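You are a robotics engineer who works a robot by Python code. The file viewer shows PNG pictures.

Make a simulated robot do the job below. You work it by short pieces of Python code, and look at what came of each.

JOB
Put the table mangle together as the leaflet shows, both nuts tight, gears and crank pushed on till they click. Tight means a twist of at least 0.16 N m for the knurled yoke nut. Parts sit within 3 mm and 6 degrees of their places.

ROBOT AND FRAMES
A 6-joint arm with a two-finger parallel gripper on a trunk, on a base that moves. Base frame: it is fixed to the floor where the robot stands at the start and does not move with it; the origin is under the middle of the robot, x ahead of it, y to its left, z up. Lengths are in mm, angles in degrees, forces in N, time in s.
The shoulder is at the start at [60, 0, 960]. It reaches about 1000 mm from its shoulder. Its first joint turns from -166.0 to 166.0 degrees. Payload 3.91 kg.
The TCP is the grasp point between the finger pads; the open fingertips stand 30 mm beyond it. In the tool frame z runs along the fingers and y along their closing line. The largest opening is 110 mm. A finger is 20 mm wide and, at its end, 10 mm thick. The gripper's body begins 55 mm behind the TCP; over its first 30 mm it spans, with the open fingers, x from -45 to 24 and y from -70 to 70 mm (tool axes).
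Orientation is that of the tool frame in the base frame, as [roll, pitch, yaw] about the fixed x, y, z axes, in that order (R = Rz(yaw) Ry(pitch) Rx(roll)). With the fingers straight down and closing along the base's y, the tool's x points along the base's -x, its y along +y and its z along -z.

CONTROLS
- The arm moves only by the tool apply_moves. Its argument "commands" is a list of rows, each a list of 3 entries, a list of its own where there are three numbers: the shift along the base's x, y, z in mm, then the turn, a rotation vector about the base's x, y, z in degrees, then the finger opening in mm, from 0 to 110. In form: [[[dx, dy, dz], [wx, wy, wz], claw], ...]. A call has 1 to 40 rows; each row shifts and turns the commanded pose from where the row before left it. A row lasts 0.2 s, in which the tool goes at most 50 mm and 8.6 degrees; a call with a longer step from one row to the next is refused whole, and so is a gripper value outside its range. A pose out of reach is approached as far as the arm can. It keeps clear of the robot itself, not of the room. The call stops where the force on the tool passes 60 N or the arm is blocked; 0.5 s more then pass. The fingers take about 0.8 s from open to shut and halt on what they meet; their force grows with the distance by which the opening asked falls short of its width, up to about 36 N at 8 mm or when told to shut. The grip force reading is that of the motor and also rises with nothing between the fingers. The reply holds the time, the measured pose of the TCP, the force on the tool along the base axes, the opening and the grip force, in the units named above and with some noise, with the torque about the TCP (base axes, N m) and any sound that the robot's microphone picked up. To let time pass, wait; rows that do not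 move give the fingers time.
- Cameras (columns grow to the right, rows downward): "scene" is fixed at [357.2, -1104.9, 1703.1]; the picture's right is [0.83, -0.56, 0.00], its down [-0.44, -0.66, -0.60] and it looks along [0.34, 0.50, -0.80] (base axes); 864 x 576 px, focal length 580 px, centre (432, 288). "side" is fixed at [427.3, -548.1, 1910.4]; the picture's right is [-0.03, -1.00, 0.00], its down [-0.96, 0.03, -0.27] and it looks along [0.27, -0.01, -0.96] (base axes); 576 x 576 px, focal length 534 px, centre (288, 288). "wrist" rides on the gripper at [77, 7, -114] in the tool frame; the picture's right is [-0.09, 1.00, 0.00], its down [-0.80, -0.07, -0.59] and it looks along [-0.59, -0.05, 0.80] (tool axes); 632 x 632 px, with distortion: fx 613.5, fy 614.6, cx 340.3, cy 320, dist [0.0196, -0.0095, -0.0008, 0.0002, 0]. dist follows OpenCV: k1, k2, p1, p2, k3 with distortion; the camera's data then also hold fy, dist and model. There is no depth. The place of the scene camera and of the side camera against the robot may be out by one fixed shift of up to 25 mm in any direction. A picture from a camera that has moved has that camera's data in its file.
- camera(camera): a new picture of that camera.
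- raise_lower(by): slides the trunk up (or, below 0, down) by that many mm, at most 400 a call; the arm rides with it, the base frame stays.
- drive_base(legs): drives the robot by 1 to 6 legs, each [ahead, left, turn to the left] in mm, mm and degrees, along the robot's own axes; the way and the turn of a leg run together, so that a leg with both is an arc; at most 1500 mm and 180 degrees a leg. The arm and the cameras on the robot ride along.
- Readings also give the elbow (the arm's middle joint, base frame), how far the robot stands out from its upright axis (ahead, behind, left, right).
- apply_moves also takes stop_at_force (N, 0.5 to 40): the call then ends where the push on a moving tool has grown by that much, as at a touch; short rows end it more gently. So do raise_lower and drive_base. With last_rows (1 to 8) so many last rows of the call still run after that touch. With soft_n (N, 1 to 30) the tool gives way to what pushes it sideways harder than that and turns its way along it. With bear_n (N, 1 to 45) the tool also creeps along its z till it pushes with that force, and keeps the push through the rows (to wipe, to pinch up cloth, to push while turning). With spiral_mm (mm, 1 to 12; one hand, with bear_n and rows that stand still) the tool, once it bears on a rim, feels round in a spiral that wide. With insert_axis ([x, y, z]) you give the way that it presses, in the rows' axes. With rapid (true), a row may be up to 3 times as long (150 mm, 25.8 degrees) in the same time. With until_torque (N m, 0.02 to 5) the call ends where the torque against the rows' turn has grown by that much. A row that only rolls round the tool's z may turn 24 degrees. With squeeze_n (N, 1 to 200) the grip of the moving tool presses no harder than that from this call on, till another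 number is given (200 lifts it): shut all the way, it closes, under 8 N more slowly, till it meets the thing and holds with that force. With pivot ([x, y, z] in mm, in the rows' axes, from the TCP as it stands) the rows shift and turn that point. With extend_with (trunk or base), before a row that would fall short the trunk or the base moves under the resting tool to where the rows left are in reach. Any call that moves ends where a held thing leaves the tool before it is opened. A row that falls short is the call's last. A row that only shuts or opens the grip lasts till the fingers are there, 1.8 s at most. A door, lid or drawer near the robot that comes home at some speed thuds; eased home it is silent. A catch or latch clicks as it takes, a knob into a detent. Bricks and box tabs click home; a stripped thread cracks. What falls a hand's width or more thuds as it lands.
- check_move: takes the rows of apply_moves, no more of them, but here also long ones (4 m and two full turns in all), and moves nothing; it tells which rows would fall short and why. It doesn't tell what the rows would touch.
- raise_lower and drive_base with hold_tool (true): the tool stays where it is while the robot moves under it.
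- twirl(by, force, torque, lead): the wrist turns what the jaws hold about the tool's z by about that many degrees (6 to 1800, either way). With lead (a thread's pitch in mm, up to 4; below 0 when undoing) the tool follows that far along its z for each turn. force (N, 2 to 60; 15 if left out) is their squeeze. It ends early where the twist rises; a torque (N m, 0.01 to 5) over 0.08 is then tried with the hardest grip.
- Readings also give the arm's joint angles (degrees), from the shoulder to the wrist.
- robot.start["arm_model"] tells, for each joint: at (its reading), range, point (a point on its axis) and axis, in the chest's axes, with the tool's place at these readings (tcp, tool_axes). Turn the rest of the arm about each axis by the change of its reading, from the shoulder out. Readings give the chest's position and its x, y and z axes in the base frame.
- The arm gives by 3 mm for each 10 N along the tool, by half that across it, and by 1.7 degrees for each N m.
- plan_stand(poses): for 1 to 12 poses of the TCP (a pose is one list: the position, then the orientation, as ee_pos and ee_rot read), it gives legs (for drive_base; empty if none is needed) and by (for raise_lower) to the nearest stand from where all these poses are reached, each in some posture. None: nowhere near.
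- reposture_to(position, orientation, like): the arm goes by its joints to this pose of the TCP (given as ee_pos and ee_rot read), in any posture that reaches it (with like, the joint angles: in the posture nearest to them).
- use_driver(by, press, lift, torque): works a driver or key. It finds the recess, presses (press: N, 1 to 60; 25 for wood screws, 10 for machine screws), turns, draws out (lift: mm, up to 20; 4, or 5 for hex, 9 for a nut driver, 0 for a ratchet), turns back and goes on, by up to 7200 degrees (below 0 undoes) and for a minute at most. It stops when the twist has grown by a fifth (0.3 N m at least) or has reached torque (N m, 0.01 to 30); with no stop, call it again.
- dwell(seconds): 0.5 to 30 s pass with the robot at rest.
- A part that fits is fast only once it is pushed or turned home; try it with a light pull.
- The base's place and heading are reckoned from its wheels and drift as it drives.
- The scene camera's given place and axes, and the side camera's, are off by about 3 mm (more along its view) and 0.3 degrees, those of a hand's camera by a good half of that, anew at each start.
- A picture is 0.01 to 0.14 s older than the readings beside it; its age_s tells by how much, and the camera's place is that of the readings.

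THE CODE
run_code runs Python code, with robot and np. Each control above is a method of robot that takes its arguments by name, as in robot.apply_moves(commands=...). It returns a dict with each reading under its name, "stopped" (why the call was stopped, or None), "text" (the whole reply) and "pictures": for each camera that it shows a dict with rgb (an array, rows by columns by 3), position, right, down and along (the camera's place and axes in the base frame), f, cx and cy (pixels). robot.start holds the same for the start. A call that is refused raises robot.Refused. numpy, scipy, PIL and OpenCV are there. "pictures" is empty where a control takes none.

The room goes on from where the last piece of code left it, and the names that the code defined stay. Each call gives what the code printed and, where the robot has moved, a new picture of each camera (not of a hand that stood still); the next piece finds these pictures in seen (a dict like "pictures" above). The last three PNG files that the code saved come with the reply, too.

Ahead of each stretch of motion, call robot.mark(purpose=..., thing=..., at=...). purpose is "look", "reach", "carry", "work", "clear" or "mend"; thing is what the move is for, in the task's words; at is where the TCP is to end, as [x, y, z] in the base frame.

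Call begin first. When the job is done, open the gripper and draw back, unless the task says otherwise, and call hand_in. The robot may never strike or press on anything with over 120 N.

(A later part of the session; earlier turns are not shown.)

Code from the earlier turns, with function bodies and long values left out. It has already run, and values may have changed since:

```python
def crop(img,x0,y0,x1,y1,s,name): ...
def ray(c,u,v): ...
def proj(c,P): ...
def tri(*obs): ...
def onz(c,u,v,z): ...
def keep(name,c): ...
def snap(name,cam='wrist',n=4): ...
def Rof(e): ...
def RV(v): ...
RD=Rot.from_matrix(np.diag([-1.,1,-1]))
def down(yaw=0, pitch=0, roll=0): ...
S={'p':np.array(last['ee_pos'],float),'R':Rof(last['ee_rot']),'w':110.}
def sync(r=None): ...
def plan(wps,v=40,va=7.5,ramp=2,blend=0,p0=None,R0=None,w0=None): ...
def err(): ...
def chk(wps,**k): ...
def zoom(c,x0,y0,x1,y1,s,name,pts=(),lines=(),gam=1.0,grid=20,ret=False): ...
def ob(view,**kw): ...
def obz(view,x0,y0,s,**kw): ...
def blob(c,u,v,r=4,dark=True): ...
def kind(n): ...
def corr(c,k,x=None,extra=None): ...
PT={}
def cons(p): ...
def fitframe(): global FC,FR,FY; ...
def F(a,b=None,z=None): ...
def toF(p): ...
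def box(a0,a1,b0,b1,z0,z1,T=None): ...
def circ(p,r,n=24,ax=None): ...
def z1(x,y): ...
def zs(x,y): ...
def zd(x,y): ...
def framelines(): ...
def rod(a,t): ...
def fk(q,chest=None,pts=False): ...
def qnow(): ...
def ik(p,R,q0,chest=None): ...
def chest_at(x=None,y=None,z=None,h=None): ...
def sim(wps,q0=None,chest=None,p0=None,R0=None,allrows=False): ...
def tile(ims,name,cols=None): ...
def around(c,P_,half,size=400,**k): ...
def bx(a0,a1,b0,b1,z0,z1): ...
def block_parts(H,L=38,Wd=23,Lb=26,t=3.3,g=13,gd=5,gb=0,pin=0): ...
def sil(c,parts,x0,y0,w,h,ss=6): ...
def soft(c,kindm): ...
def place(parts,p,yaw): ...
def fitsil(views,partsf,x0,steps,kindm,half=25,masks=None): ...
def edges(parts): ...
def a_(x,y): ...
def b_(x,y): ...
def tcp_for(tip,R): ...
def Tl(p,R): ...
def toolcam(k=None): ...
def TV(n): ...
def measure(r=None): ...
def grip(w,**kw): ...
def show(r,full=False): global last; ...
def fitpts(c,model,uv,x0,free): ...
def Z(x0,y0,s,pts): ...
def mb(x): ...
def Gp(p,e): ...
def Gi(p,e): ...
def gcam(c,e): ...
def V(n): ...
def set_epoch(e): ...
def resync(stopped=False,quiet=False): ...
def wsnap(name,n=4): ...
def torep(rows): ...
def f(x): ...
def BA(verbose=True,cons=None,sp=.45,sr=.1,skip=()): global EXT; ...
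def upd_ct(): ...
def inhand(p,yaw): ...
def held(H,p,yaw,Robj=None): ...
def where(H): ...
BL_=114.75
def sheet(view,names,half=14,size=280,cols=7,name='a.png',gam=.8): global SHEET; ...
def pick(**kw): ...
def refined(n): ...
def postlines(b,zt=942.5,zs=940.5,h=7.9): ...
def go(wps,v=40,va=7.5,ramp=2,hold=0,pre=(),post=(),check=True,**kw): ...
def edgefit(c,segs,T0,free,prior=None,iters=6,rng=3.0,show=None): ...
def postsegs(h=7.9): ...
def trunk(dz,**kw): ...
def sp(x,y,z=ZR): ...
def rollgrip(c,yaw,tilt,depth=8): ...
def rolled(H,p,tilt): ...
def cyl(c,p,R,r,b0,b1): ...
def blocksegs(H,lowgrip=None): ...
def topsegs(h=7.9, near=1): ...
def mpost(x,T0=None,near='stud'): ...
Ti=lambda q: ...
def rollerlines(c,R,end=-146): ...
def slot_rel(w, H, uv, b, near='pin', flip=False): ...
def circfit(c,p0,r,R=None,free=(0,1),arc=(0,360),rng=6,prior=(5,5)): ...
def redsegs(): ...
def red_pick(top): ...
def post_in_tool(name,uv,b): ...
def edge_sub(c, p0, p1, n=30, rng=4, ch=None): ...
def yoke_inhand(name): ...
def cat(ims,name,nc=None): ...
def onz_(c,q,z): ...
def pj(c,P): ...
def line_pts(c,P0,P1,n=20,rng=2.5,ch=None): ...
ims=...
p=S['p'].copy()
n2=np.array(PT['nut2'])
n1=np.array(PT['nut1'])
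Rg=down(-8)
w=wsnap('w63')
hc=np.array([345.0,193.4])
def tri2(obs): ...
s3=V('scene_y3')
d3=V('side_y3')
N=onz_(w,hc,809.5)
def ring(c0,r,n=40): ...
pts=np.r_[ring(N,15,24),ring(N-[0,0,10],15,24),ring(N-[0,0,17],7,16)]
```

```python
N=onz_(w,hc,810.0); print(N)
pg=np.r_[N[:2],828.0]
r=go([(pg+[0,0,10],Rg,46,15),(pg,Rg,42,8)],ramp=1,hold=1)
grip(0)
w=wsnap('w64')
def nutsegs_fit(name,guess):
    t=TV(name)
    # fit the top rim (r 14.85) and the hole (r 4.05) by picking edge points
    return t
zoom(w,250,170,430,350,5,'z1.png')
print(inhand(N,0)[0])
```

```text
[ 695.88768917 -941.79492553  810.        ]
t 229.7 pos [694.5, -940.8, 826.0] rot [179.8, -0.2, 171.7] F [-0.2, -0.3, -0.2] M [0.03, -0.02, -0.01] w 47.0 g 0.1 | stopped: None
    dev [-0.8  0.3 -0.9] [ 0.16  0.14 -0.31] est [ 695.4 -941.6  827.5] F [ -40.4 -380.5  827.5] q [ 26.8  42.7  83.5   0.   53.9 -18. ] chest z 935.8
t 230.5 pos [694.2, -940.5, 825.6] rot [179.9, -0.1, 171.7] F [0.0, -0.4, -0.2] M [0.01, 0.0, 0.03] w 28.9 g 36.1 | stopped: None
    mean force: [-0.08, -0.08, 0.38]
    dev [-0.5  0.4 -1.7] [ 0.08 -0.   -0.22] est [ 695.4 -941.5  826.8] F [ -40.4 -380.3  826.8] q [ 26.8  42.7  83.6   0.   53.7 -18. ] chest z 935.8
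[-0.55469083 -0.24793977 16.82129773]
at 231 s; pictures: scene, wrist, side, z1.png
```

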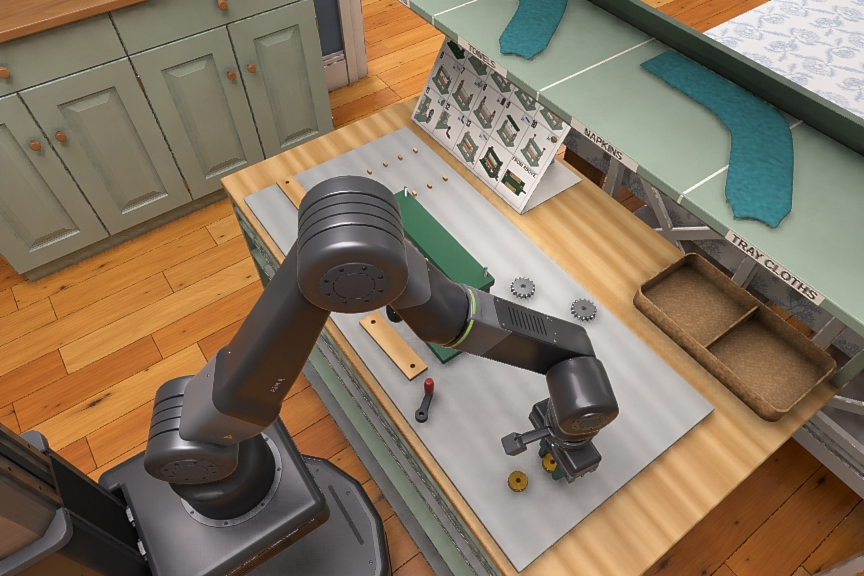

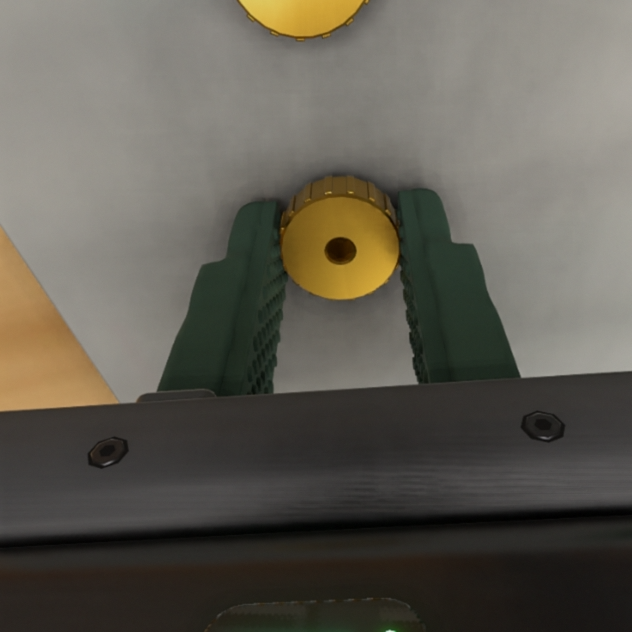

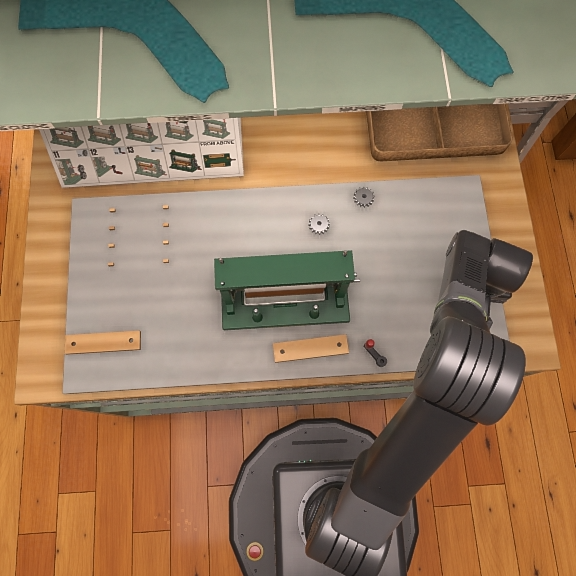

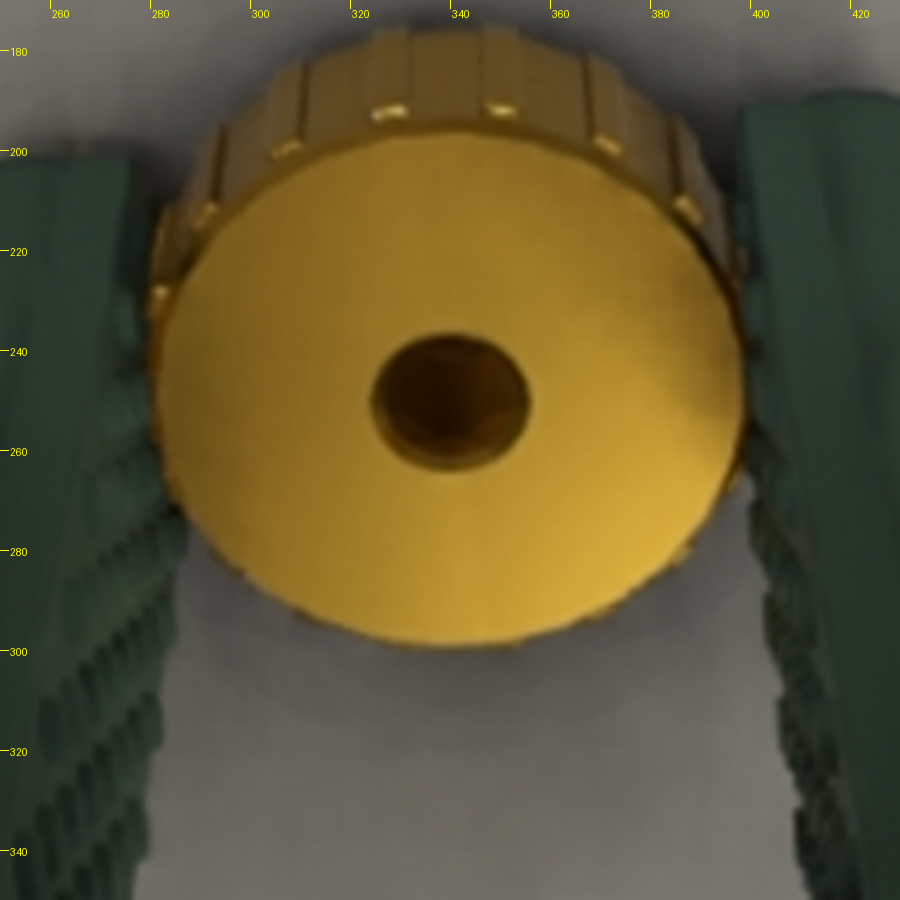

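```python
t=TV('w64')
for z in (15,16,16.8,18):
    P=onz_(t,(340.1,250.4),z); print(z,P.round(2),np.linalg.norm(onz_(t,(281.3,249),z)-onz_(t,(399.2,249),z)).round(2),np.linalg.norm(onz_(t,(324.2,250.3),z)-onz_(t,(356.1,250.3),z)).round(2))
NT=onz_(t,(340.1,250.4),16.8)      # top centre in the tool frame
HN=(NT+[0,0,17.5],RD.inv())        # bottom centre
Rp=down(FY)
tg=F(21+1.0,BL_-0.7,982.4+6)-Rp.apply(HN[0]); print(tg)
robot.mark(purpose="carry",thing="knurled yoke nut 1",at=[float(tg[0]),float(tg[1]),1014])
p=S['p'].copy()
r=go([(p+[0,0,25],None,None,16),(p+[12,50,150],None,None),(np.array([725,-740,1045.]),Rp,None),(tg+[0,-40,24],Rp,None),(tg+[0,0,13],Rp,None,20),(tg,Rp,None,8)],v=48,hold=2)
print(toF(where(HN)[0]))
w=wsnap('w65')
zoom(w,200,20,480,320,3,'z1.png')
```

```text
15 [ 2.   -0.04 15.  ] 28.46 7.71
16 [ 1.43 -0.09 16.  ] 28.68 7.77
16.8 [ 0.97 -0.14 16.8 ] 28.85 7.82
18 [ 0.28 -0.2  18.  ] 29.12 7.89
[ 742.29569757 -445.16311044 1022.7       ]
t 235.4 pos [741.5, -442.5, 1020.6] rot [-180.0, 0.2, -178.3] F [0.2, -0.4, -0.3] M [0.01, -0.02, 0.02] w 28.8 g 36.3 | stopped: None
    mean force: [-0.06, -0.22, -1.06]
    dev [ 0.4  0.3 -1.5] [-0.05 -0.2  -0.23] est [ 742.5 -445.  1021.9] F [  23.2  114.3 1021.9] q [-30.2  30.   69.2  -0.1  80.6  29.1] chest z 935.7
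[ 22.30163281 114.17020116 987.56625325]
at 235 s; pictures: scene, wrist, side, z1.png
```

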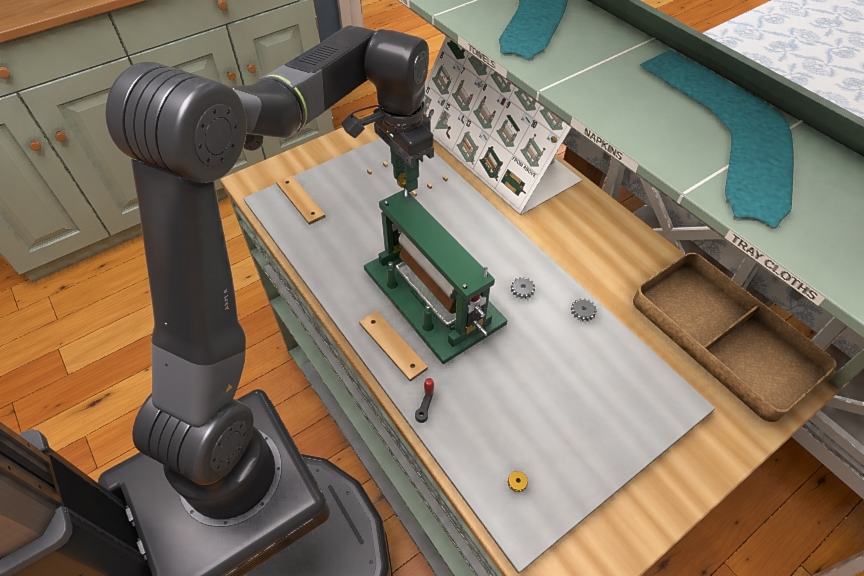

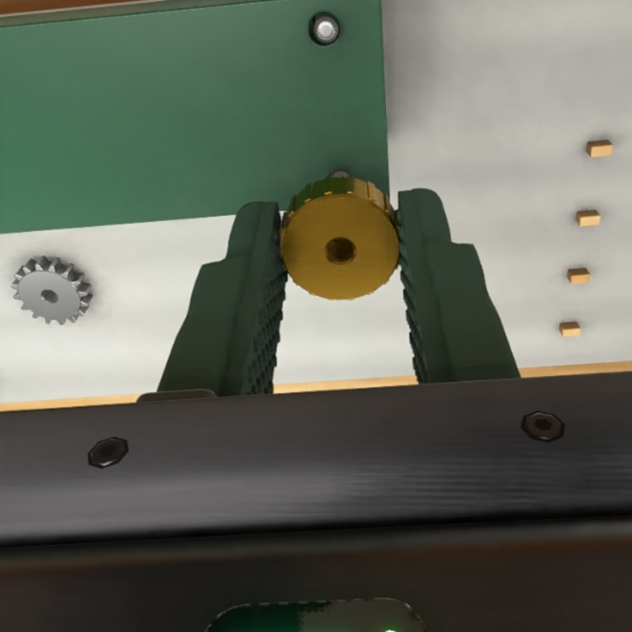

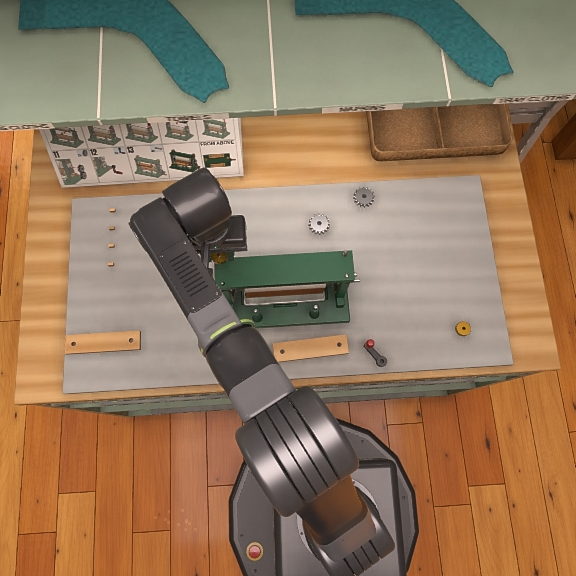

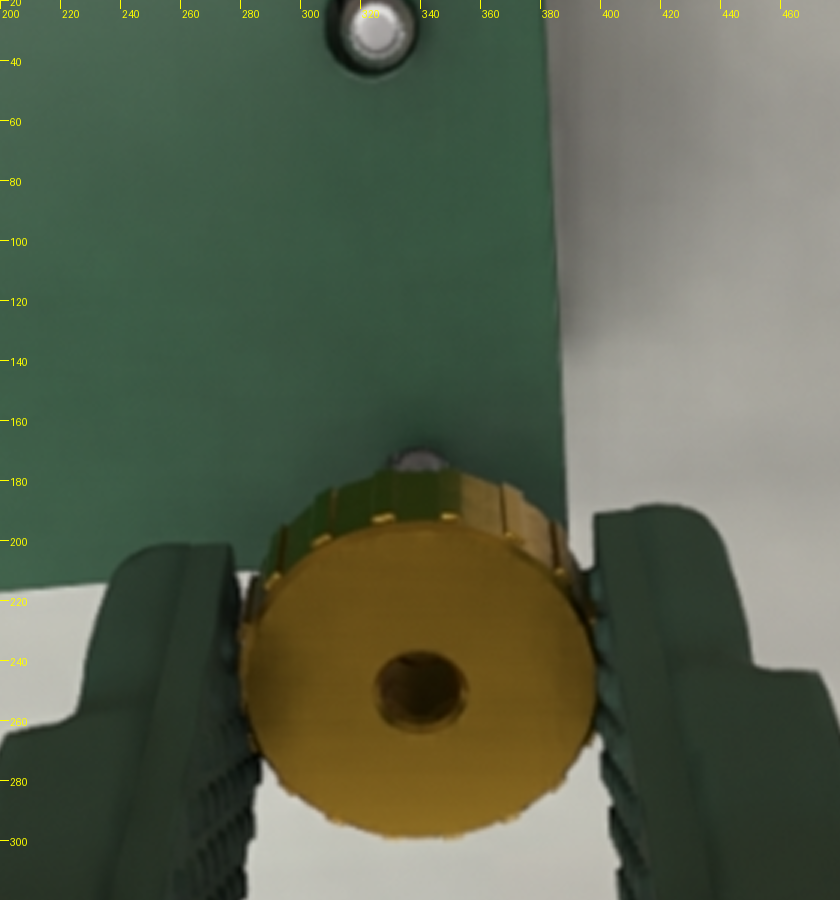

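```python
zoom(w,300,5,350,55,12,'z1.png')
def stud_rel(w,uvd,H,b):
    D=toF(onz_(w,uvd,968.7)); nb=toF(where(H)[0])
    print('dowel',D.round(2),'nut',nb.round(2))
    return nb-np.array([D[0]+42,D[1],0])
print(stud_rel(w,(325.5,30.5),HN,BL_))
for z in (962,963,964,965):
    e1=np.array([toF(onz_(w,q,z)) for q in edge_sub(w,(10,231.5),(225,214.5),10,5)]); e2=np.array([toF(onz_(w,q,z)) for q in edge_sub(w,(10,28.5),(290,0.5),10,4)]); e3=np.array([toF(onz_(w,q,z)) for q in edge_sub(w,(382,10),(388.5,175),10,4)])
    print(z,e1[[0,-1]].round(1).tolist(),e2[[0,-1]].round(1).tolist(),e3[[0,-1]].round(1).tolist())
print(toF(onz_(w,(339.5,170),963.5)))
```

```text
dowel [-20.02 114.39 968.7 ] nut [ 22.3  114.17 987.57]
[  0.32511217  -0.22451675 987.56625325]
962 [[31.2, 7.6, 962.0], [31.2, 77.1, 962.0]] [[-26.9, 32.5, 962.0], [-26.6, 105.9, 962.0]] [[-22.1, 128.8, 962.0], [22.6, 128.7, 962.0]]
963 [[30.8, 8.3, 963.0], [30.7, 77.3, 963.0]] [[-27.1, 33.0, 963.0], [-26.7, 106.0, 963.0]] [[-22.3, 128.8, 963.0], [22.1, 128.6, 963.0]]
964 [[30.3, 8.9, 964.0], [30.3, 77.6, 964.0]] [[-27.2, 33.5, 964.0], [-26.9, 106.0, 964.0]] [[-22.5, 128.7, 964.0], [21.7, 128.6, 964.0]]
965 [[29.8, 9.6, 965.0], [29.8, 77.8, 965.0]] [[-27.4, 34.0, 965.0], [-27.0, 106.1, 965.0]] [[-22.7, 128.7, 965.0], [21.3, 128.6, 965.0]]
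[ 19.02112759 114.2469945  963.5       ]
at 235 s; pictures: z1.png
```

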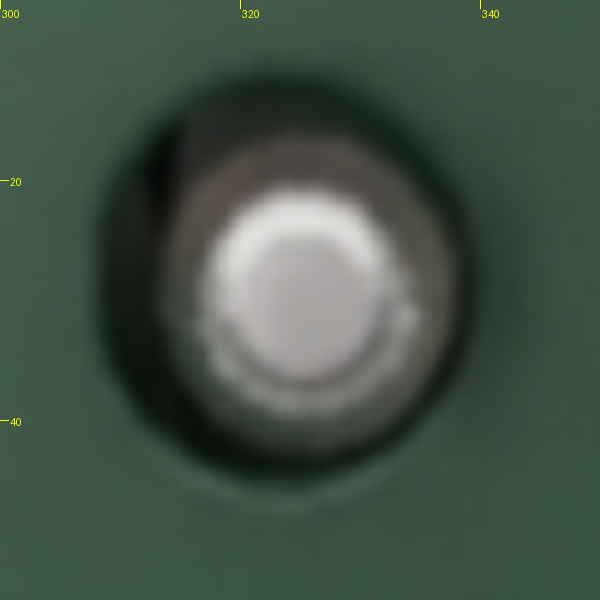

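```python
p0=S['p'].copy()
r=go([(p0+[0,0.1,-18],None,None,3)],ramp=0,stop_at_force=6)
print(toF(where(HN)[0]))
w=wsnap('w66')
print(stud_rel(w,(325.5,30.5),HN,BL_) if False else '')
c2=snap('scene_n','scene',4)
cat([zoom(w,260,0,420,320,2.5,'t.png',ret=True),zoom(V('scene_n'),375,150,435,220,11,'t.png',ret=True)],'z1.png')
```

```text
t 236.7 pos [742.4, -444.3, 1016.7] rot [-180.0, 0.2, -178.3] F [-0.4, 0.4, -0.6] M [-0.01, -0.02, 0.02] w 28.8 g 36.8 | stopped: stopped in row 4: the force on the tool changed by as much as was asked; the commanded pose now lies on the row's line, as far along as the tool got
    stopped in row 4: the force on the tool changed by as much as was asked; the commanded pose now lies on the row's line, as far along as the tool got
    dev [ 1.1 -0.8 12.1] [ 0.02 -0.1  -0.21] est [ 743.5 -445.8 1016.5] F [  24.1  113.5 1016.5] q [-30.1  30.1  69.7  -0.1  80.   29. ] chest z 935.7
[ 23.24095192 113.37583909 982.15844855]
at 237 s; pictures: scene, wrist, side, z1.png
```

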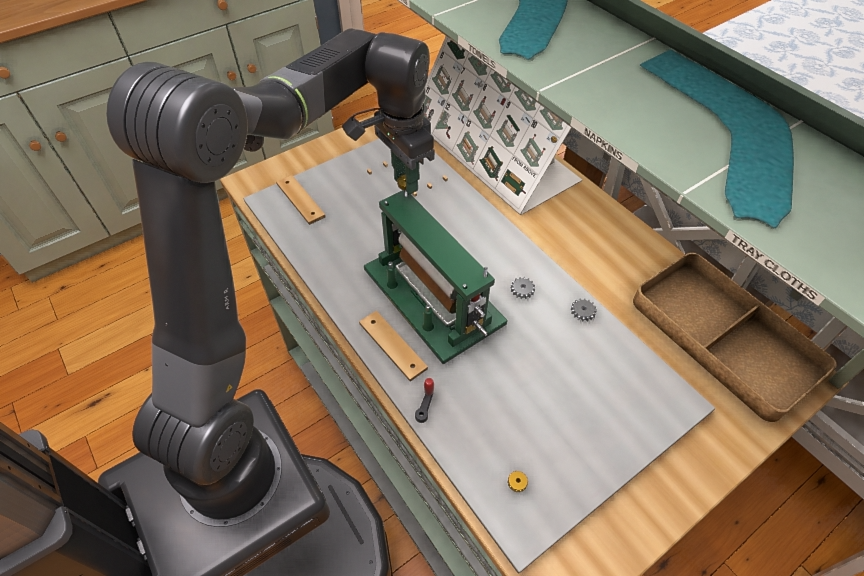

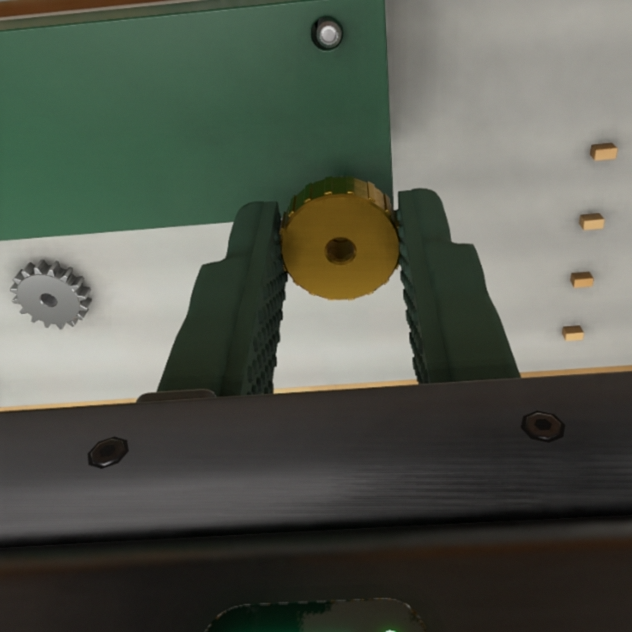

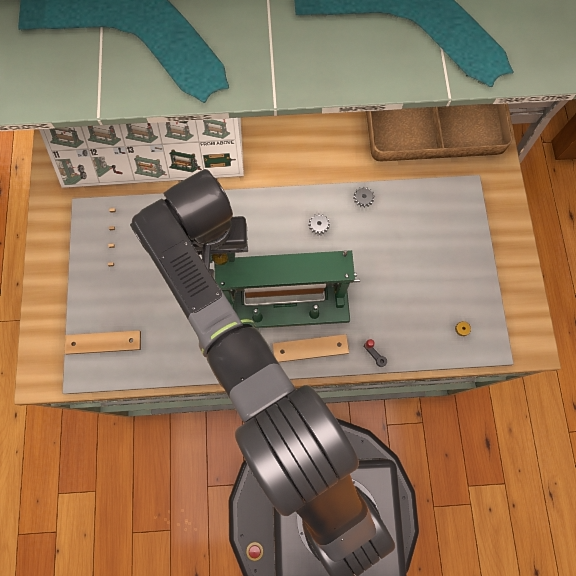

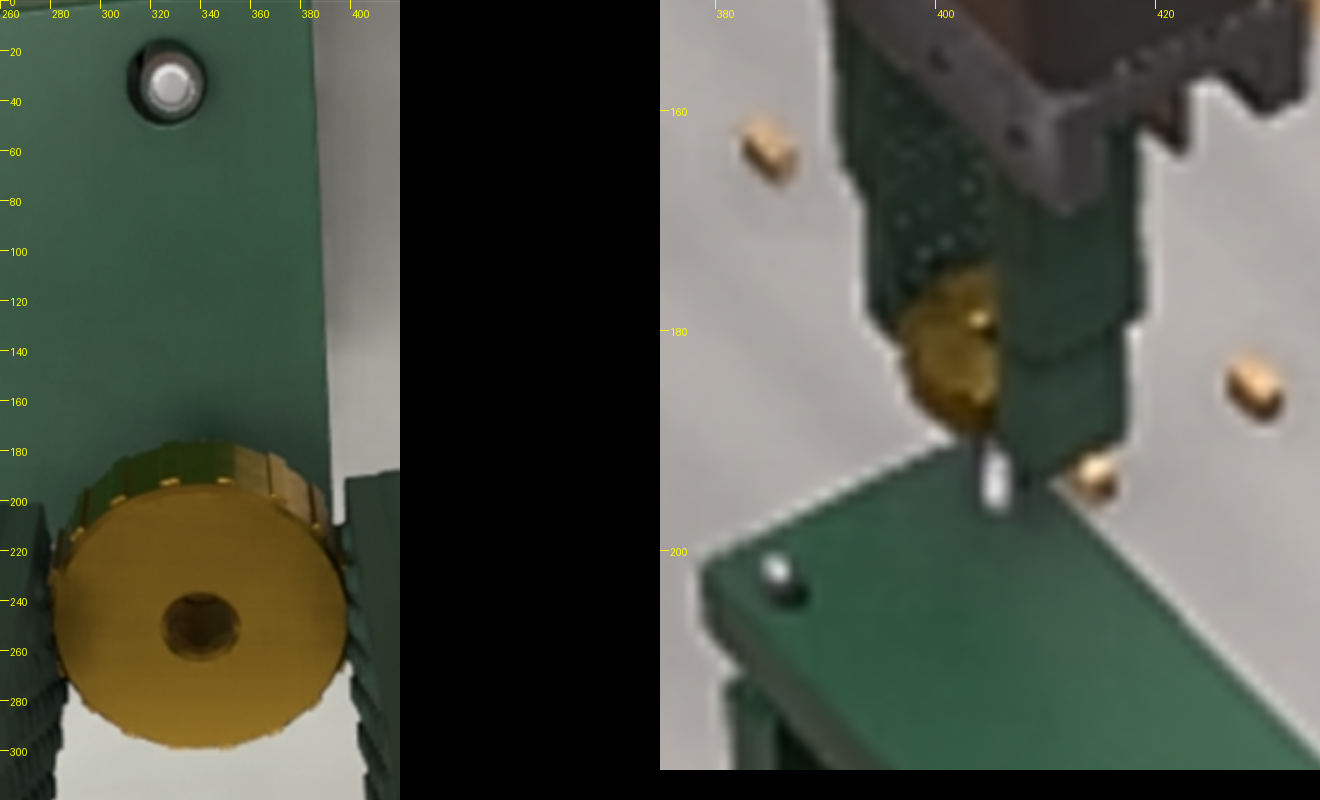

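```python
print(stud_rel(w,(328.1,34.0),HN,BL_))
for z in (962,):
    e1=np.array([toF(onz_(w,q,z)) for q in edge_sub(w,(10,239),(225,222),10,5)]); e2=np.array([toF(onz_(w,q,z)) for q in edge_sub(w,(10,32),(290,3),10,4)]); e3=np.array([toF(onz_(w,q,z)) for q in edge_sub(w,(385,10),(392,175),10,4)])
    print(z,e1[[0,-1]].round(1).tolist(),e2[[0,-1]].round(1).tolist(),e3[[0,-1]].round(1).tolist())
print(last['text'])
```

```text
dowel [-19.33 114.47 968.7 ] nut [ 23.24 113.38 982.16]
[  0.5691651   -1.09395015 982.15844855]
962 [[31.7, 9.4, 962.0], [31.8, 77.2, 962.0]] [[-26.0, 34.2, 962.0], [-26.5, 105.6, 962.0]] [[-22.1, 128.8, 962.0], [21.3, 128.7, 962.0]]
t: 236.7
ee_pos: [742.4, -444.3, 1016.7]
ee_rot: [-180.0, 0.2, -178.3]
wrist_force: [-0.4, 0.4, -0.6]
moment: [-0.01, -0.02, 0.02]
width: 28.8
grasp_force: 36.8
joint angles: [-30.1, 30.1, 0.0, 69.7, -0.1, 80.0, 29.0]
elbow: [406.2, -565.3, 1331.5]
joints allow a turn about the tool's z of: [140.0, -200.0]
trunk travel left (down, up): [-351.0, 189.0]
robot x, y, heading: [200.4, -654.6, 0.6]
stands out: [592.0, 280.0, 311.0, 280.0]
chest position: [200.1, -654.0, 935.7]
chest axes: [[1.0, 0.0096, -0.001], [-0.0096, 1.0, -0.0007], [0.001, 0.0008, 1.0]]
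stopped in row 4: the force on the tool changed by as much as was asked; the commanded pose now lies on the row's line, as far along as the tool got
at 237 s; pictures: none, as the robot has not moved
```

```python
p0=S['p'].copy(); d=F(-0.5,1.1,0)-F(0,0,0)
r=go([(p0+d+[0,0,0.2],None,None,1.3),(p0+d+[0,0,-14],None,None,2)],ramp=0,stop_at_force=8)
print(toF(where(HN)[0]))
w=wsnap('w67')
zoom(w,260,0,420,320,3,'z1.png')
```

```text
t 239.0 pos [741.4, -442.8, 1003.1] rot [-180.0, 0.1, -178.3] F [-1.1, 0.9, -0.6] M [-0.01, 0.04, -0.02] w 28.8 g 35.6 | stopped: None
    dev [-1.2  0.2  0.6] [-0.03  0.06  0.06] est [ 742.3 -444.6 1002.8] F [  23.   114.8 1002.8] q [-30.2  30.7  70.9  -0.1  78.2  29.1] chest z 935.7
[ 22.07550394 114.61752638 968.48283532]
at 239 s; pictures: scene, wrist, side, z1.png
```

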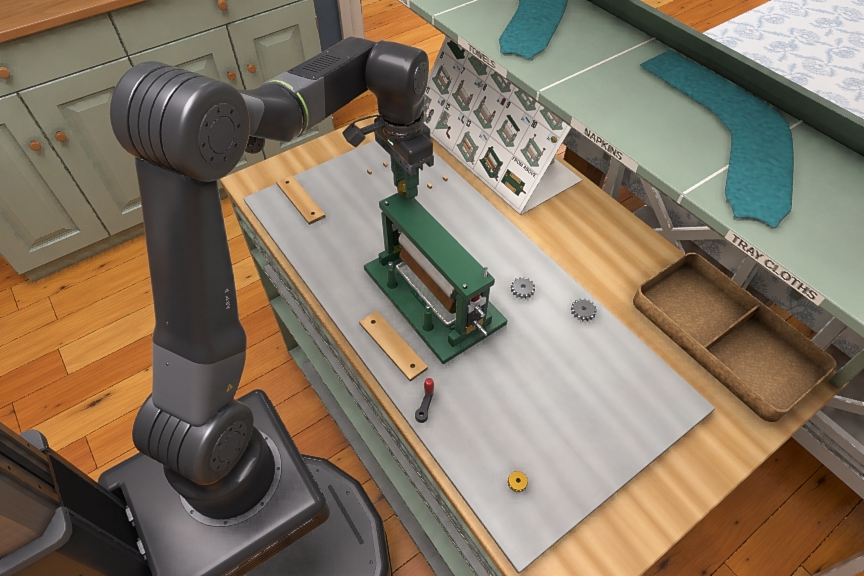

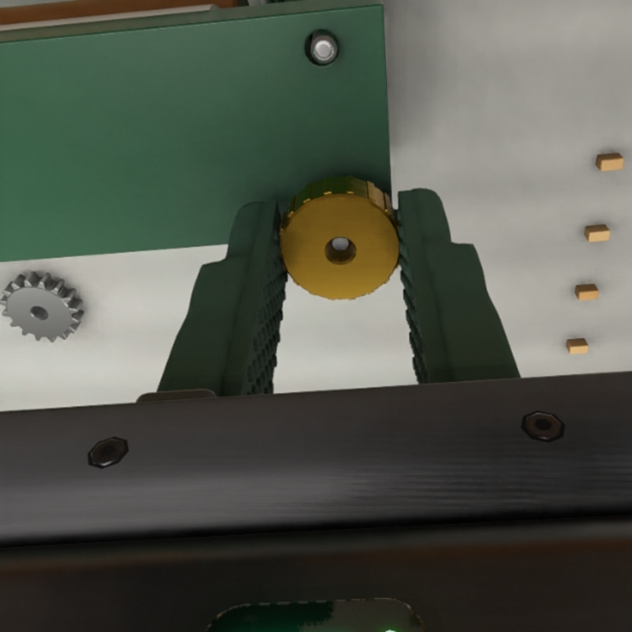

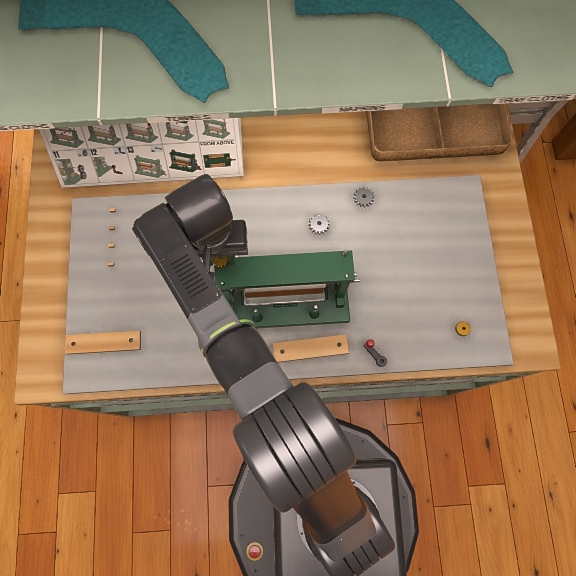

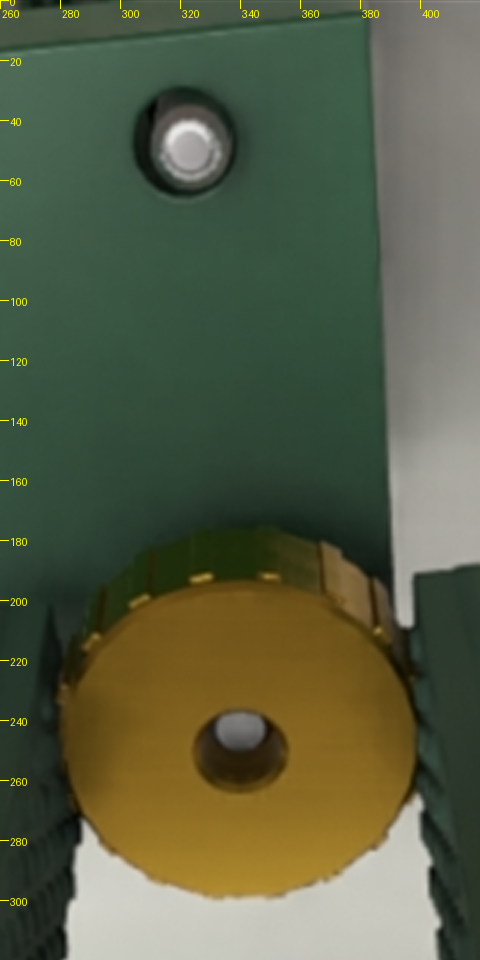

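```python
p0=S['p'].copy()
r=go([(p0+[0,0,-9],None,None,1.5)],ramp=0,stop_at_force=6)
print(toF(where(HN)[0]))
w=wsnap('w68')
zoom(w,260,0,420,320,3,'z1.png')
```

```text
t 240.4 pos [741.1, -443.2, 1000.9] rot [-180.0, 0.1, -178.3] F [-0.6, 0.8, -0.6] M [0.01, 0.03, -0.01] w 28.8 g 36.4 | stopped: stopped in row 4: the force on the tool changed by as much as was asked; the commanded pose now lies on the row's line, as far along as the tool got
    stopped in row 4: the force on the tool changed by as much as was asked; the commanded pose now lies on the row's line, as far along as the tool got
    dev [-0.8  0.1  7.4] [0.03 0.03 0.01] est [ 741.5 -444.5 1001.1] F [  22.2  114.9 1001.1] q [-30.2  30.8  71.2   0.   77.9  29.1] chest z 935.6
[ 21.30896166 114.79012783 966.84672074]
at 240 s; pictures: scene, wrist, side, z1.png
```

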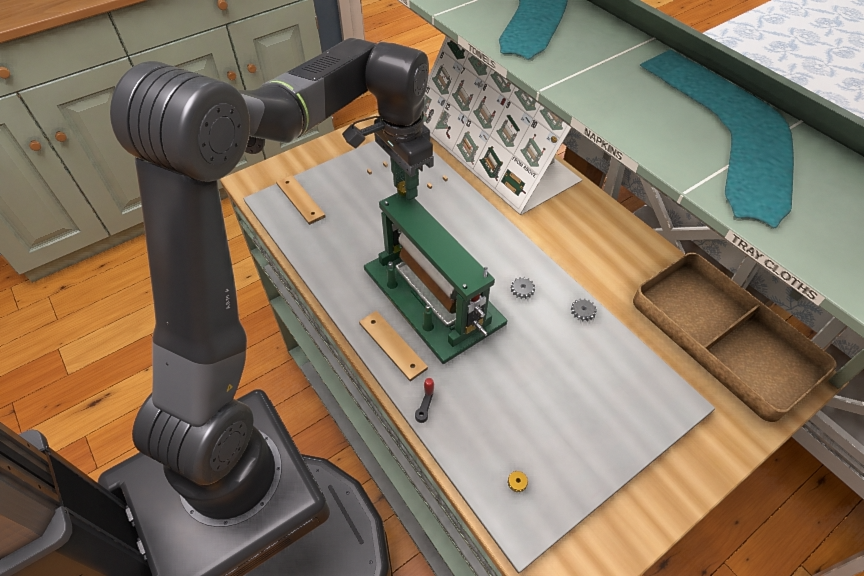

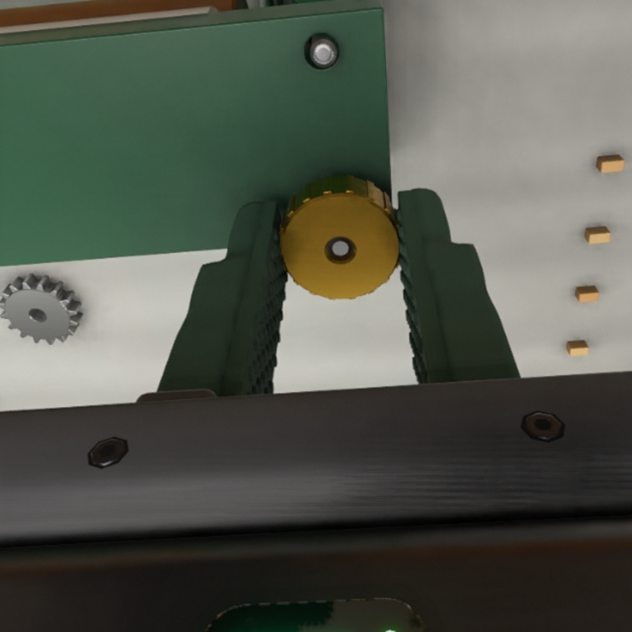

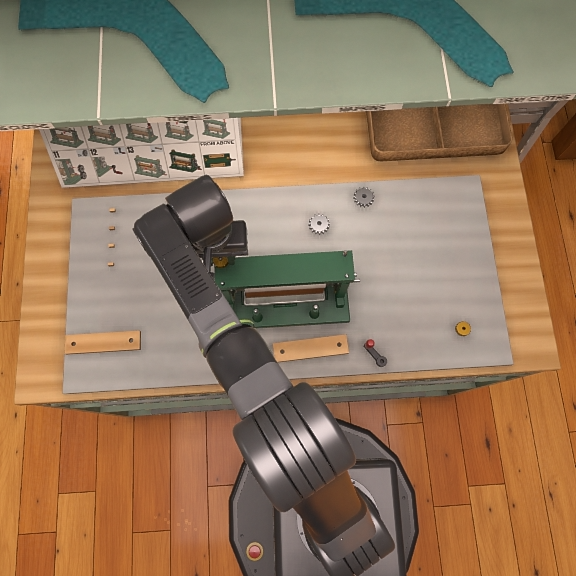

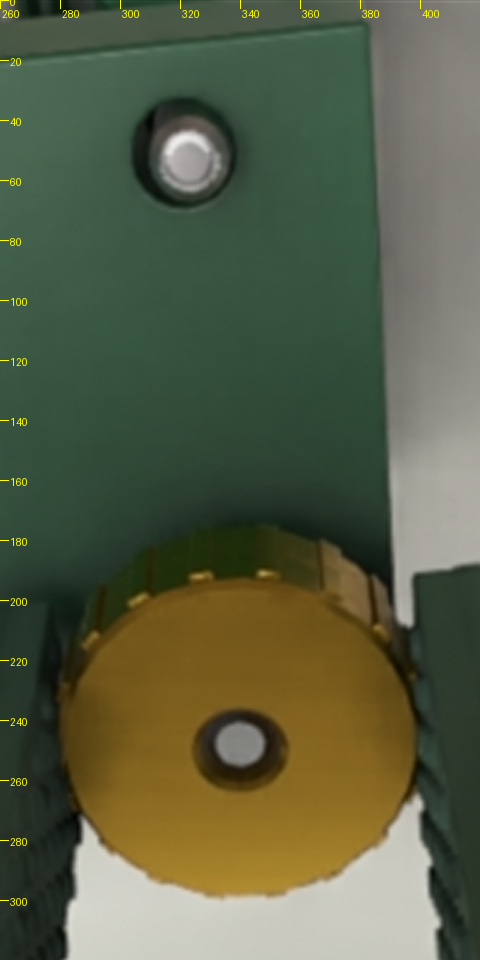

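```python
robot.mark(purpose="work",thing="knurled yoke nut 1",at=[741.5,-444.5,996])
r=robot.twirl(by=360,lead=1.0,torque=0.24,force=15)
print(r['text'])
last=r
```

```text
t: 267.4
ee_pos: [741.2, -441.4, 1000.9]
ee_rot: [-179.5, -0.3, -178.3]
wrist_force: [0.1, 0.8, -0.2]
mean force: [0.48, -0.33, -0.43]
moment: [0.0, 0.0, -0.01]
width: 45.0
grasp_force: 0.1
joint angles: [-30.4, 31.0, 0.0, 71.0, -0.3, 78.3, 29.3]
elbow: [413.8, -562.2, 1332.3]
trunk travel left (down, up): [-351.0, 189.0]
robot x, y, heading: [200.4, -654.6, 0.6]
stands out: [592.0, 280.0, 315.0, 280.0]
chest position: [200.0, -654.0, 935.7]
chest axes: [[1.0, 0.0096, -0.001], [-0.0096, 1.0, -0.0008], [0.001, 0.0008, 1.0]]
fingers rolled: 360.0
strokes: 4
at 267 s; pictures: scene, wrist, side
```

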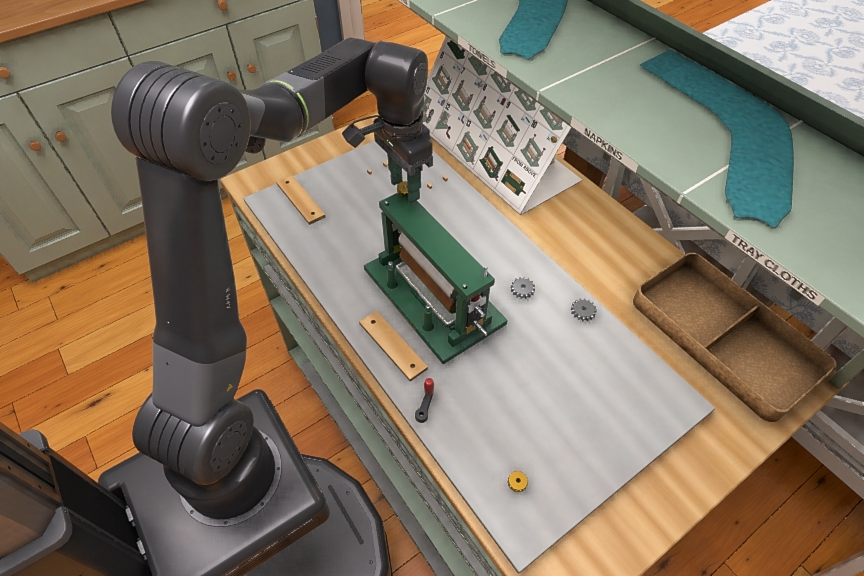

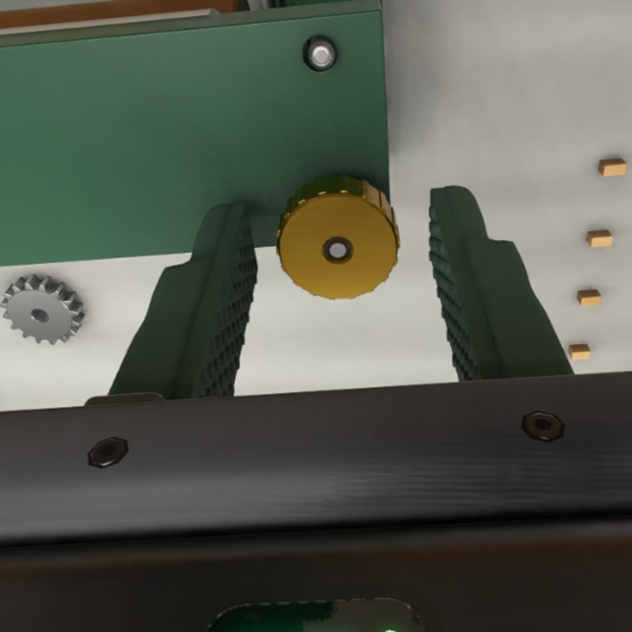

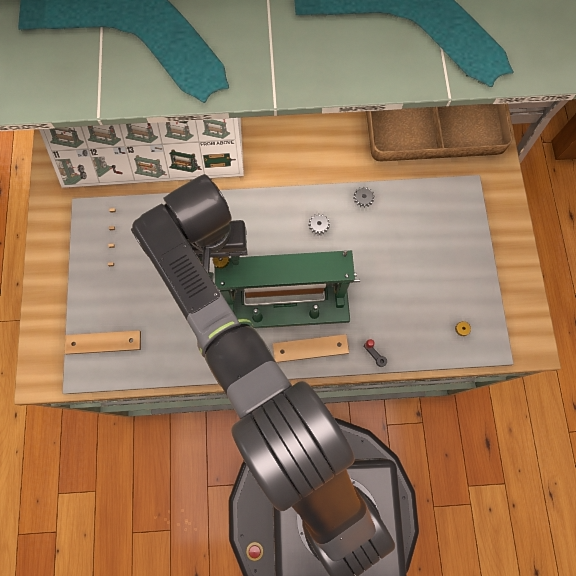

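```python
w=wsnap('w69')
cat([zoom(V('w68'),315,225,365,275,10,'t.png',ret=True),zoom(w,313,225,363,275,10,'t.png',ret=True)],'z1.png')
```

```text
at 267 s; pictures: z1.png
```

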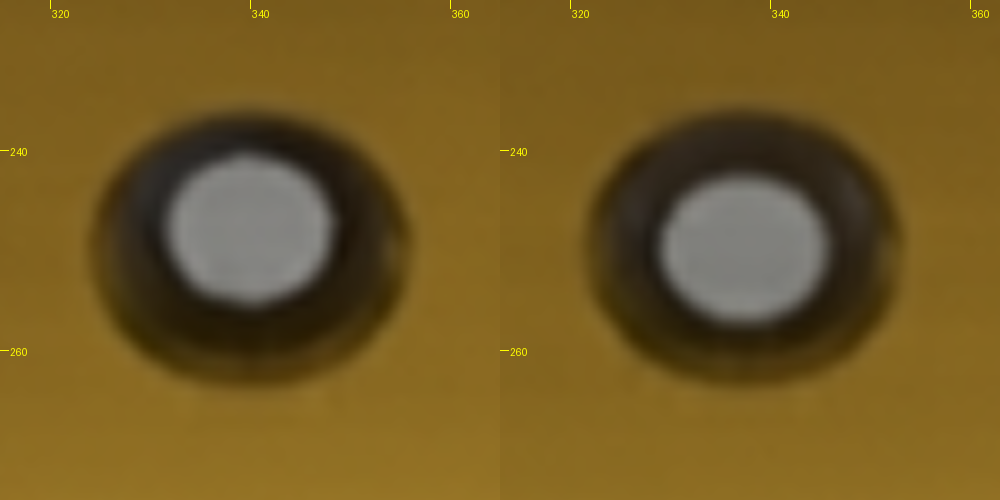

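```python
r=robot.twirl(by=1800,lead=1.0,torque=0.24,force=15)
print(r['text'])
last=r
w=wsnap('w70')
zoom(w,260,0,420,320,3,'z1.png')
```

```text
t: 329.0
ee_pos: [740.0, -442.6, 1000.0]
ee_rot: [-179.5, 0.7, 60.9]
wrist_force: [-0.7, 0.3, -0.3]
mean force: [0.47, -0.49, -0.18]
moment: [0.01, 0.03, 0.03]
width: 45.8
grasp_force: 0.1
joint angles: [-30.3, 31.3, 0.0, 70.8, 0.0, 78.6, 149.9]
elbow: [418.2, -560.7, 1329.6]
trunk travel left (down, up): [-351.0, 189.0]
robot x, y, heading: [200.4, -654.6, 0.6]
stands out: [612.0, 280.0, 315.0, 280.0]
chest position: [200.0, -654.0, 935.7]
chest axes: [[1.0, 0.0096, -0.001], [-0.0096, 1.0, -0.0008], [0.001, 0.0008, 1.0]]
fingers rolled: 1020.0
strokes: 7
at 329 s; pictures: scene, wrist, side, z1.png
```

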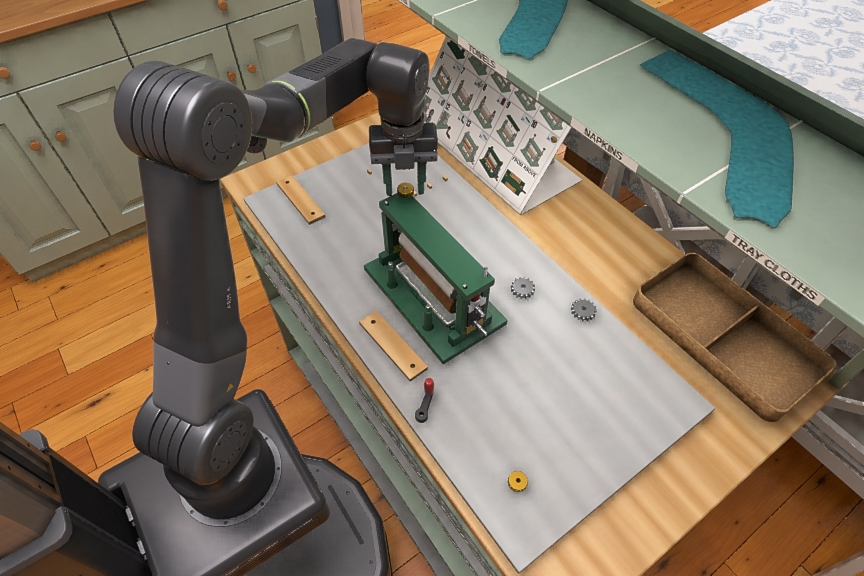

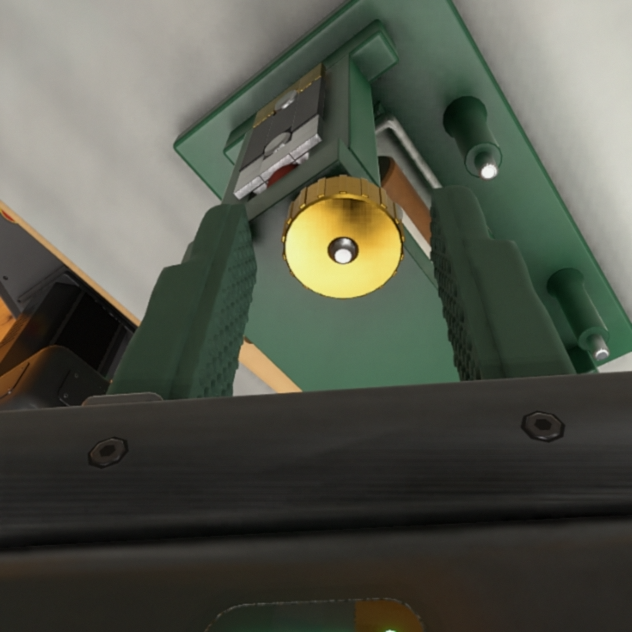

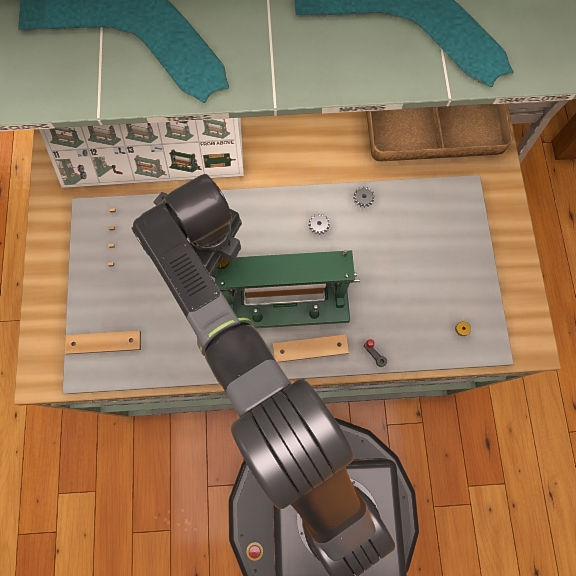

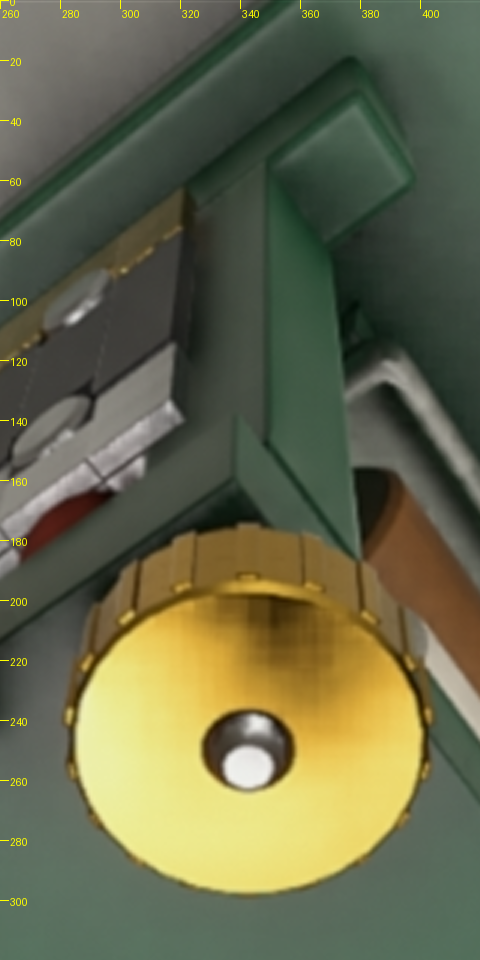

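```python
print({k:v for k,v in r.items() if k not in('pictures','text')})
```

```text
{'stopped': None, 't': 329.0, 'ee_pos': [740.0, -442.6, 1000.0], 'ee_rot': [-179.5, 0.7, 60.9], 'wrist_force': [-0.7, 0.3, -0.3], 'mean force': [0.47, -0.49, -0.18], 'moment': [0.01, 0.03, 0.03], 'width': 45.8, 'grasp_force': 0.1, 'joint angles': [-30.3, 31.3, 0.0, 70.8, 0.0, 78.6, 149.9], 'elbow': [418.2, -560.7, 1329.6], 'trunk travel left (down, up)': [-351.0, 189.0], 'robot x, y, heading': [200.4, -654.6, 0.6], 'stands out': [612.0, 280.0, 315.0, 280.0], 'chest position': [200.0, -654.0, 935.7], 'chest axes': [[1.0, 0.0096, -0.001], [-0.0096, 1.0, -0.0008], [0.001, 0.0008, 1.0]], 'fingers rolled': 1020.0, 'strokes': 7}
at 329 s; pictures: none, as the robot has not moved
```

```python
r=robot.twirl(by=720,lead=1.0,torque=0.24,force=15)
print(r['text'])
last=r
w=wsnap('w71')
zoom(w,260,100,420,320,4,'z1.png')
```

```text
t: 395.2
ee_pos: [741.4, -443.1, 999.9]
ee_rot: [-179.5, 0.2, 120.5]
wrist_force: [0.6, -0.1, -0.4]
mean force: [-0.28, -0.1, -0.17]
moment: [0.0, -0.03, 0.03]
width: 44.9
grasp_force: 0.2
joint angles: [-30.3, 31.1, 0.0, 70.9, -0.2, 78.4, 90.4]
elbow: [413.7, -562.9, 1329.6]
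trunk travel left (down, up): [-351.0, 189.0]
robot x, y, heading: [200.4, -654.6, 0.6]
stands out: [604.0, 280.0, 314.0, 280.0]
chest position: [200.1, -654.0, 935.7]
chest axes: [[1.0, 0.0096, -0.001], [-0.0096, 1.0, -0.0008], [0.001, 0.0008, 1.0]]
fingers rolled: 720.0
strokes: 6
at 395 s; pictures: scene, wrist, side, z1.png
```

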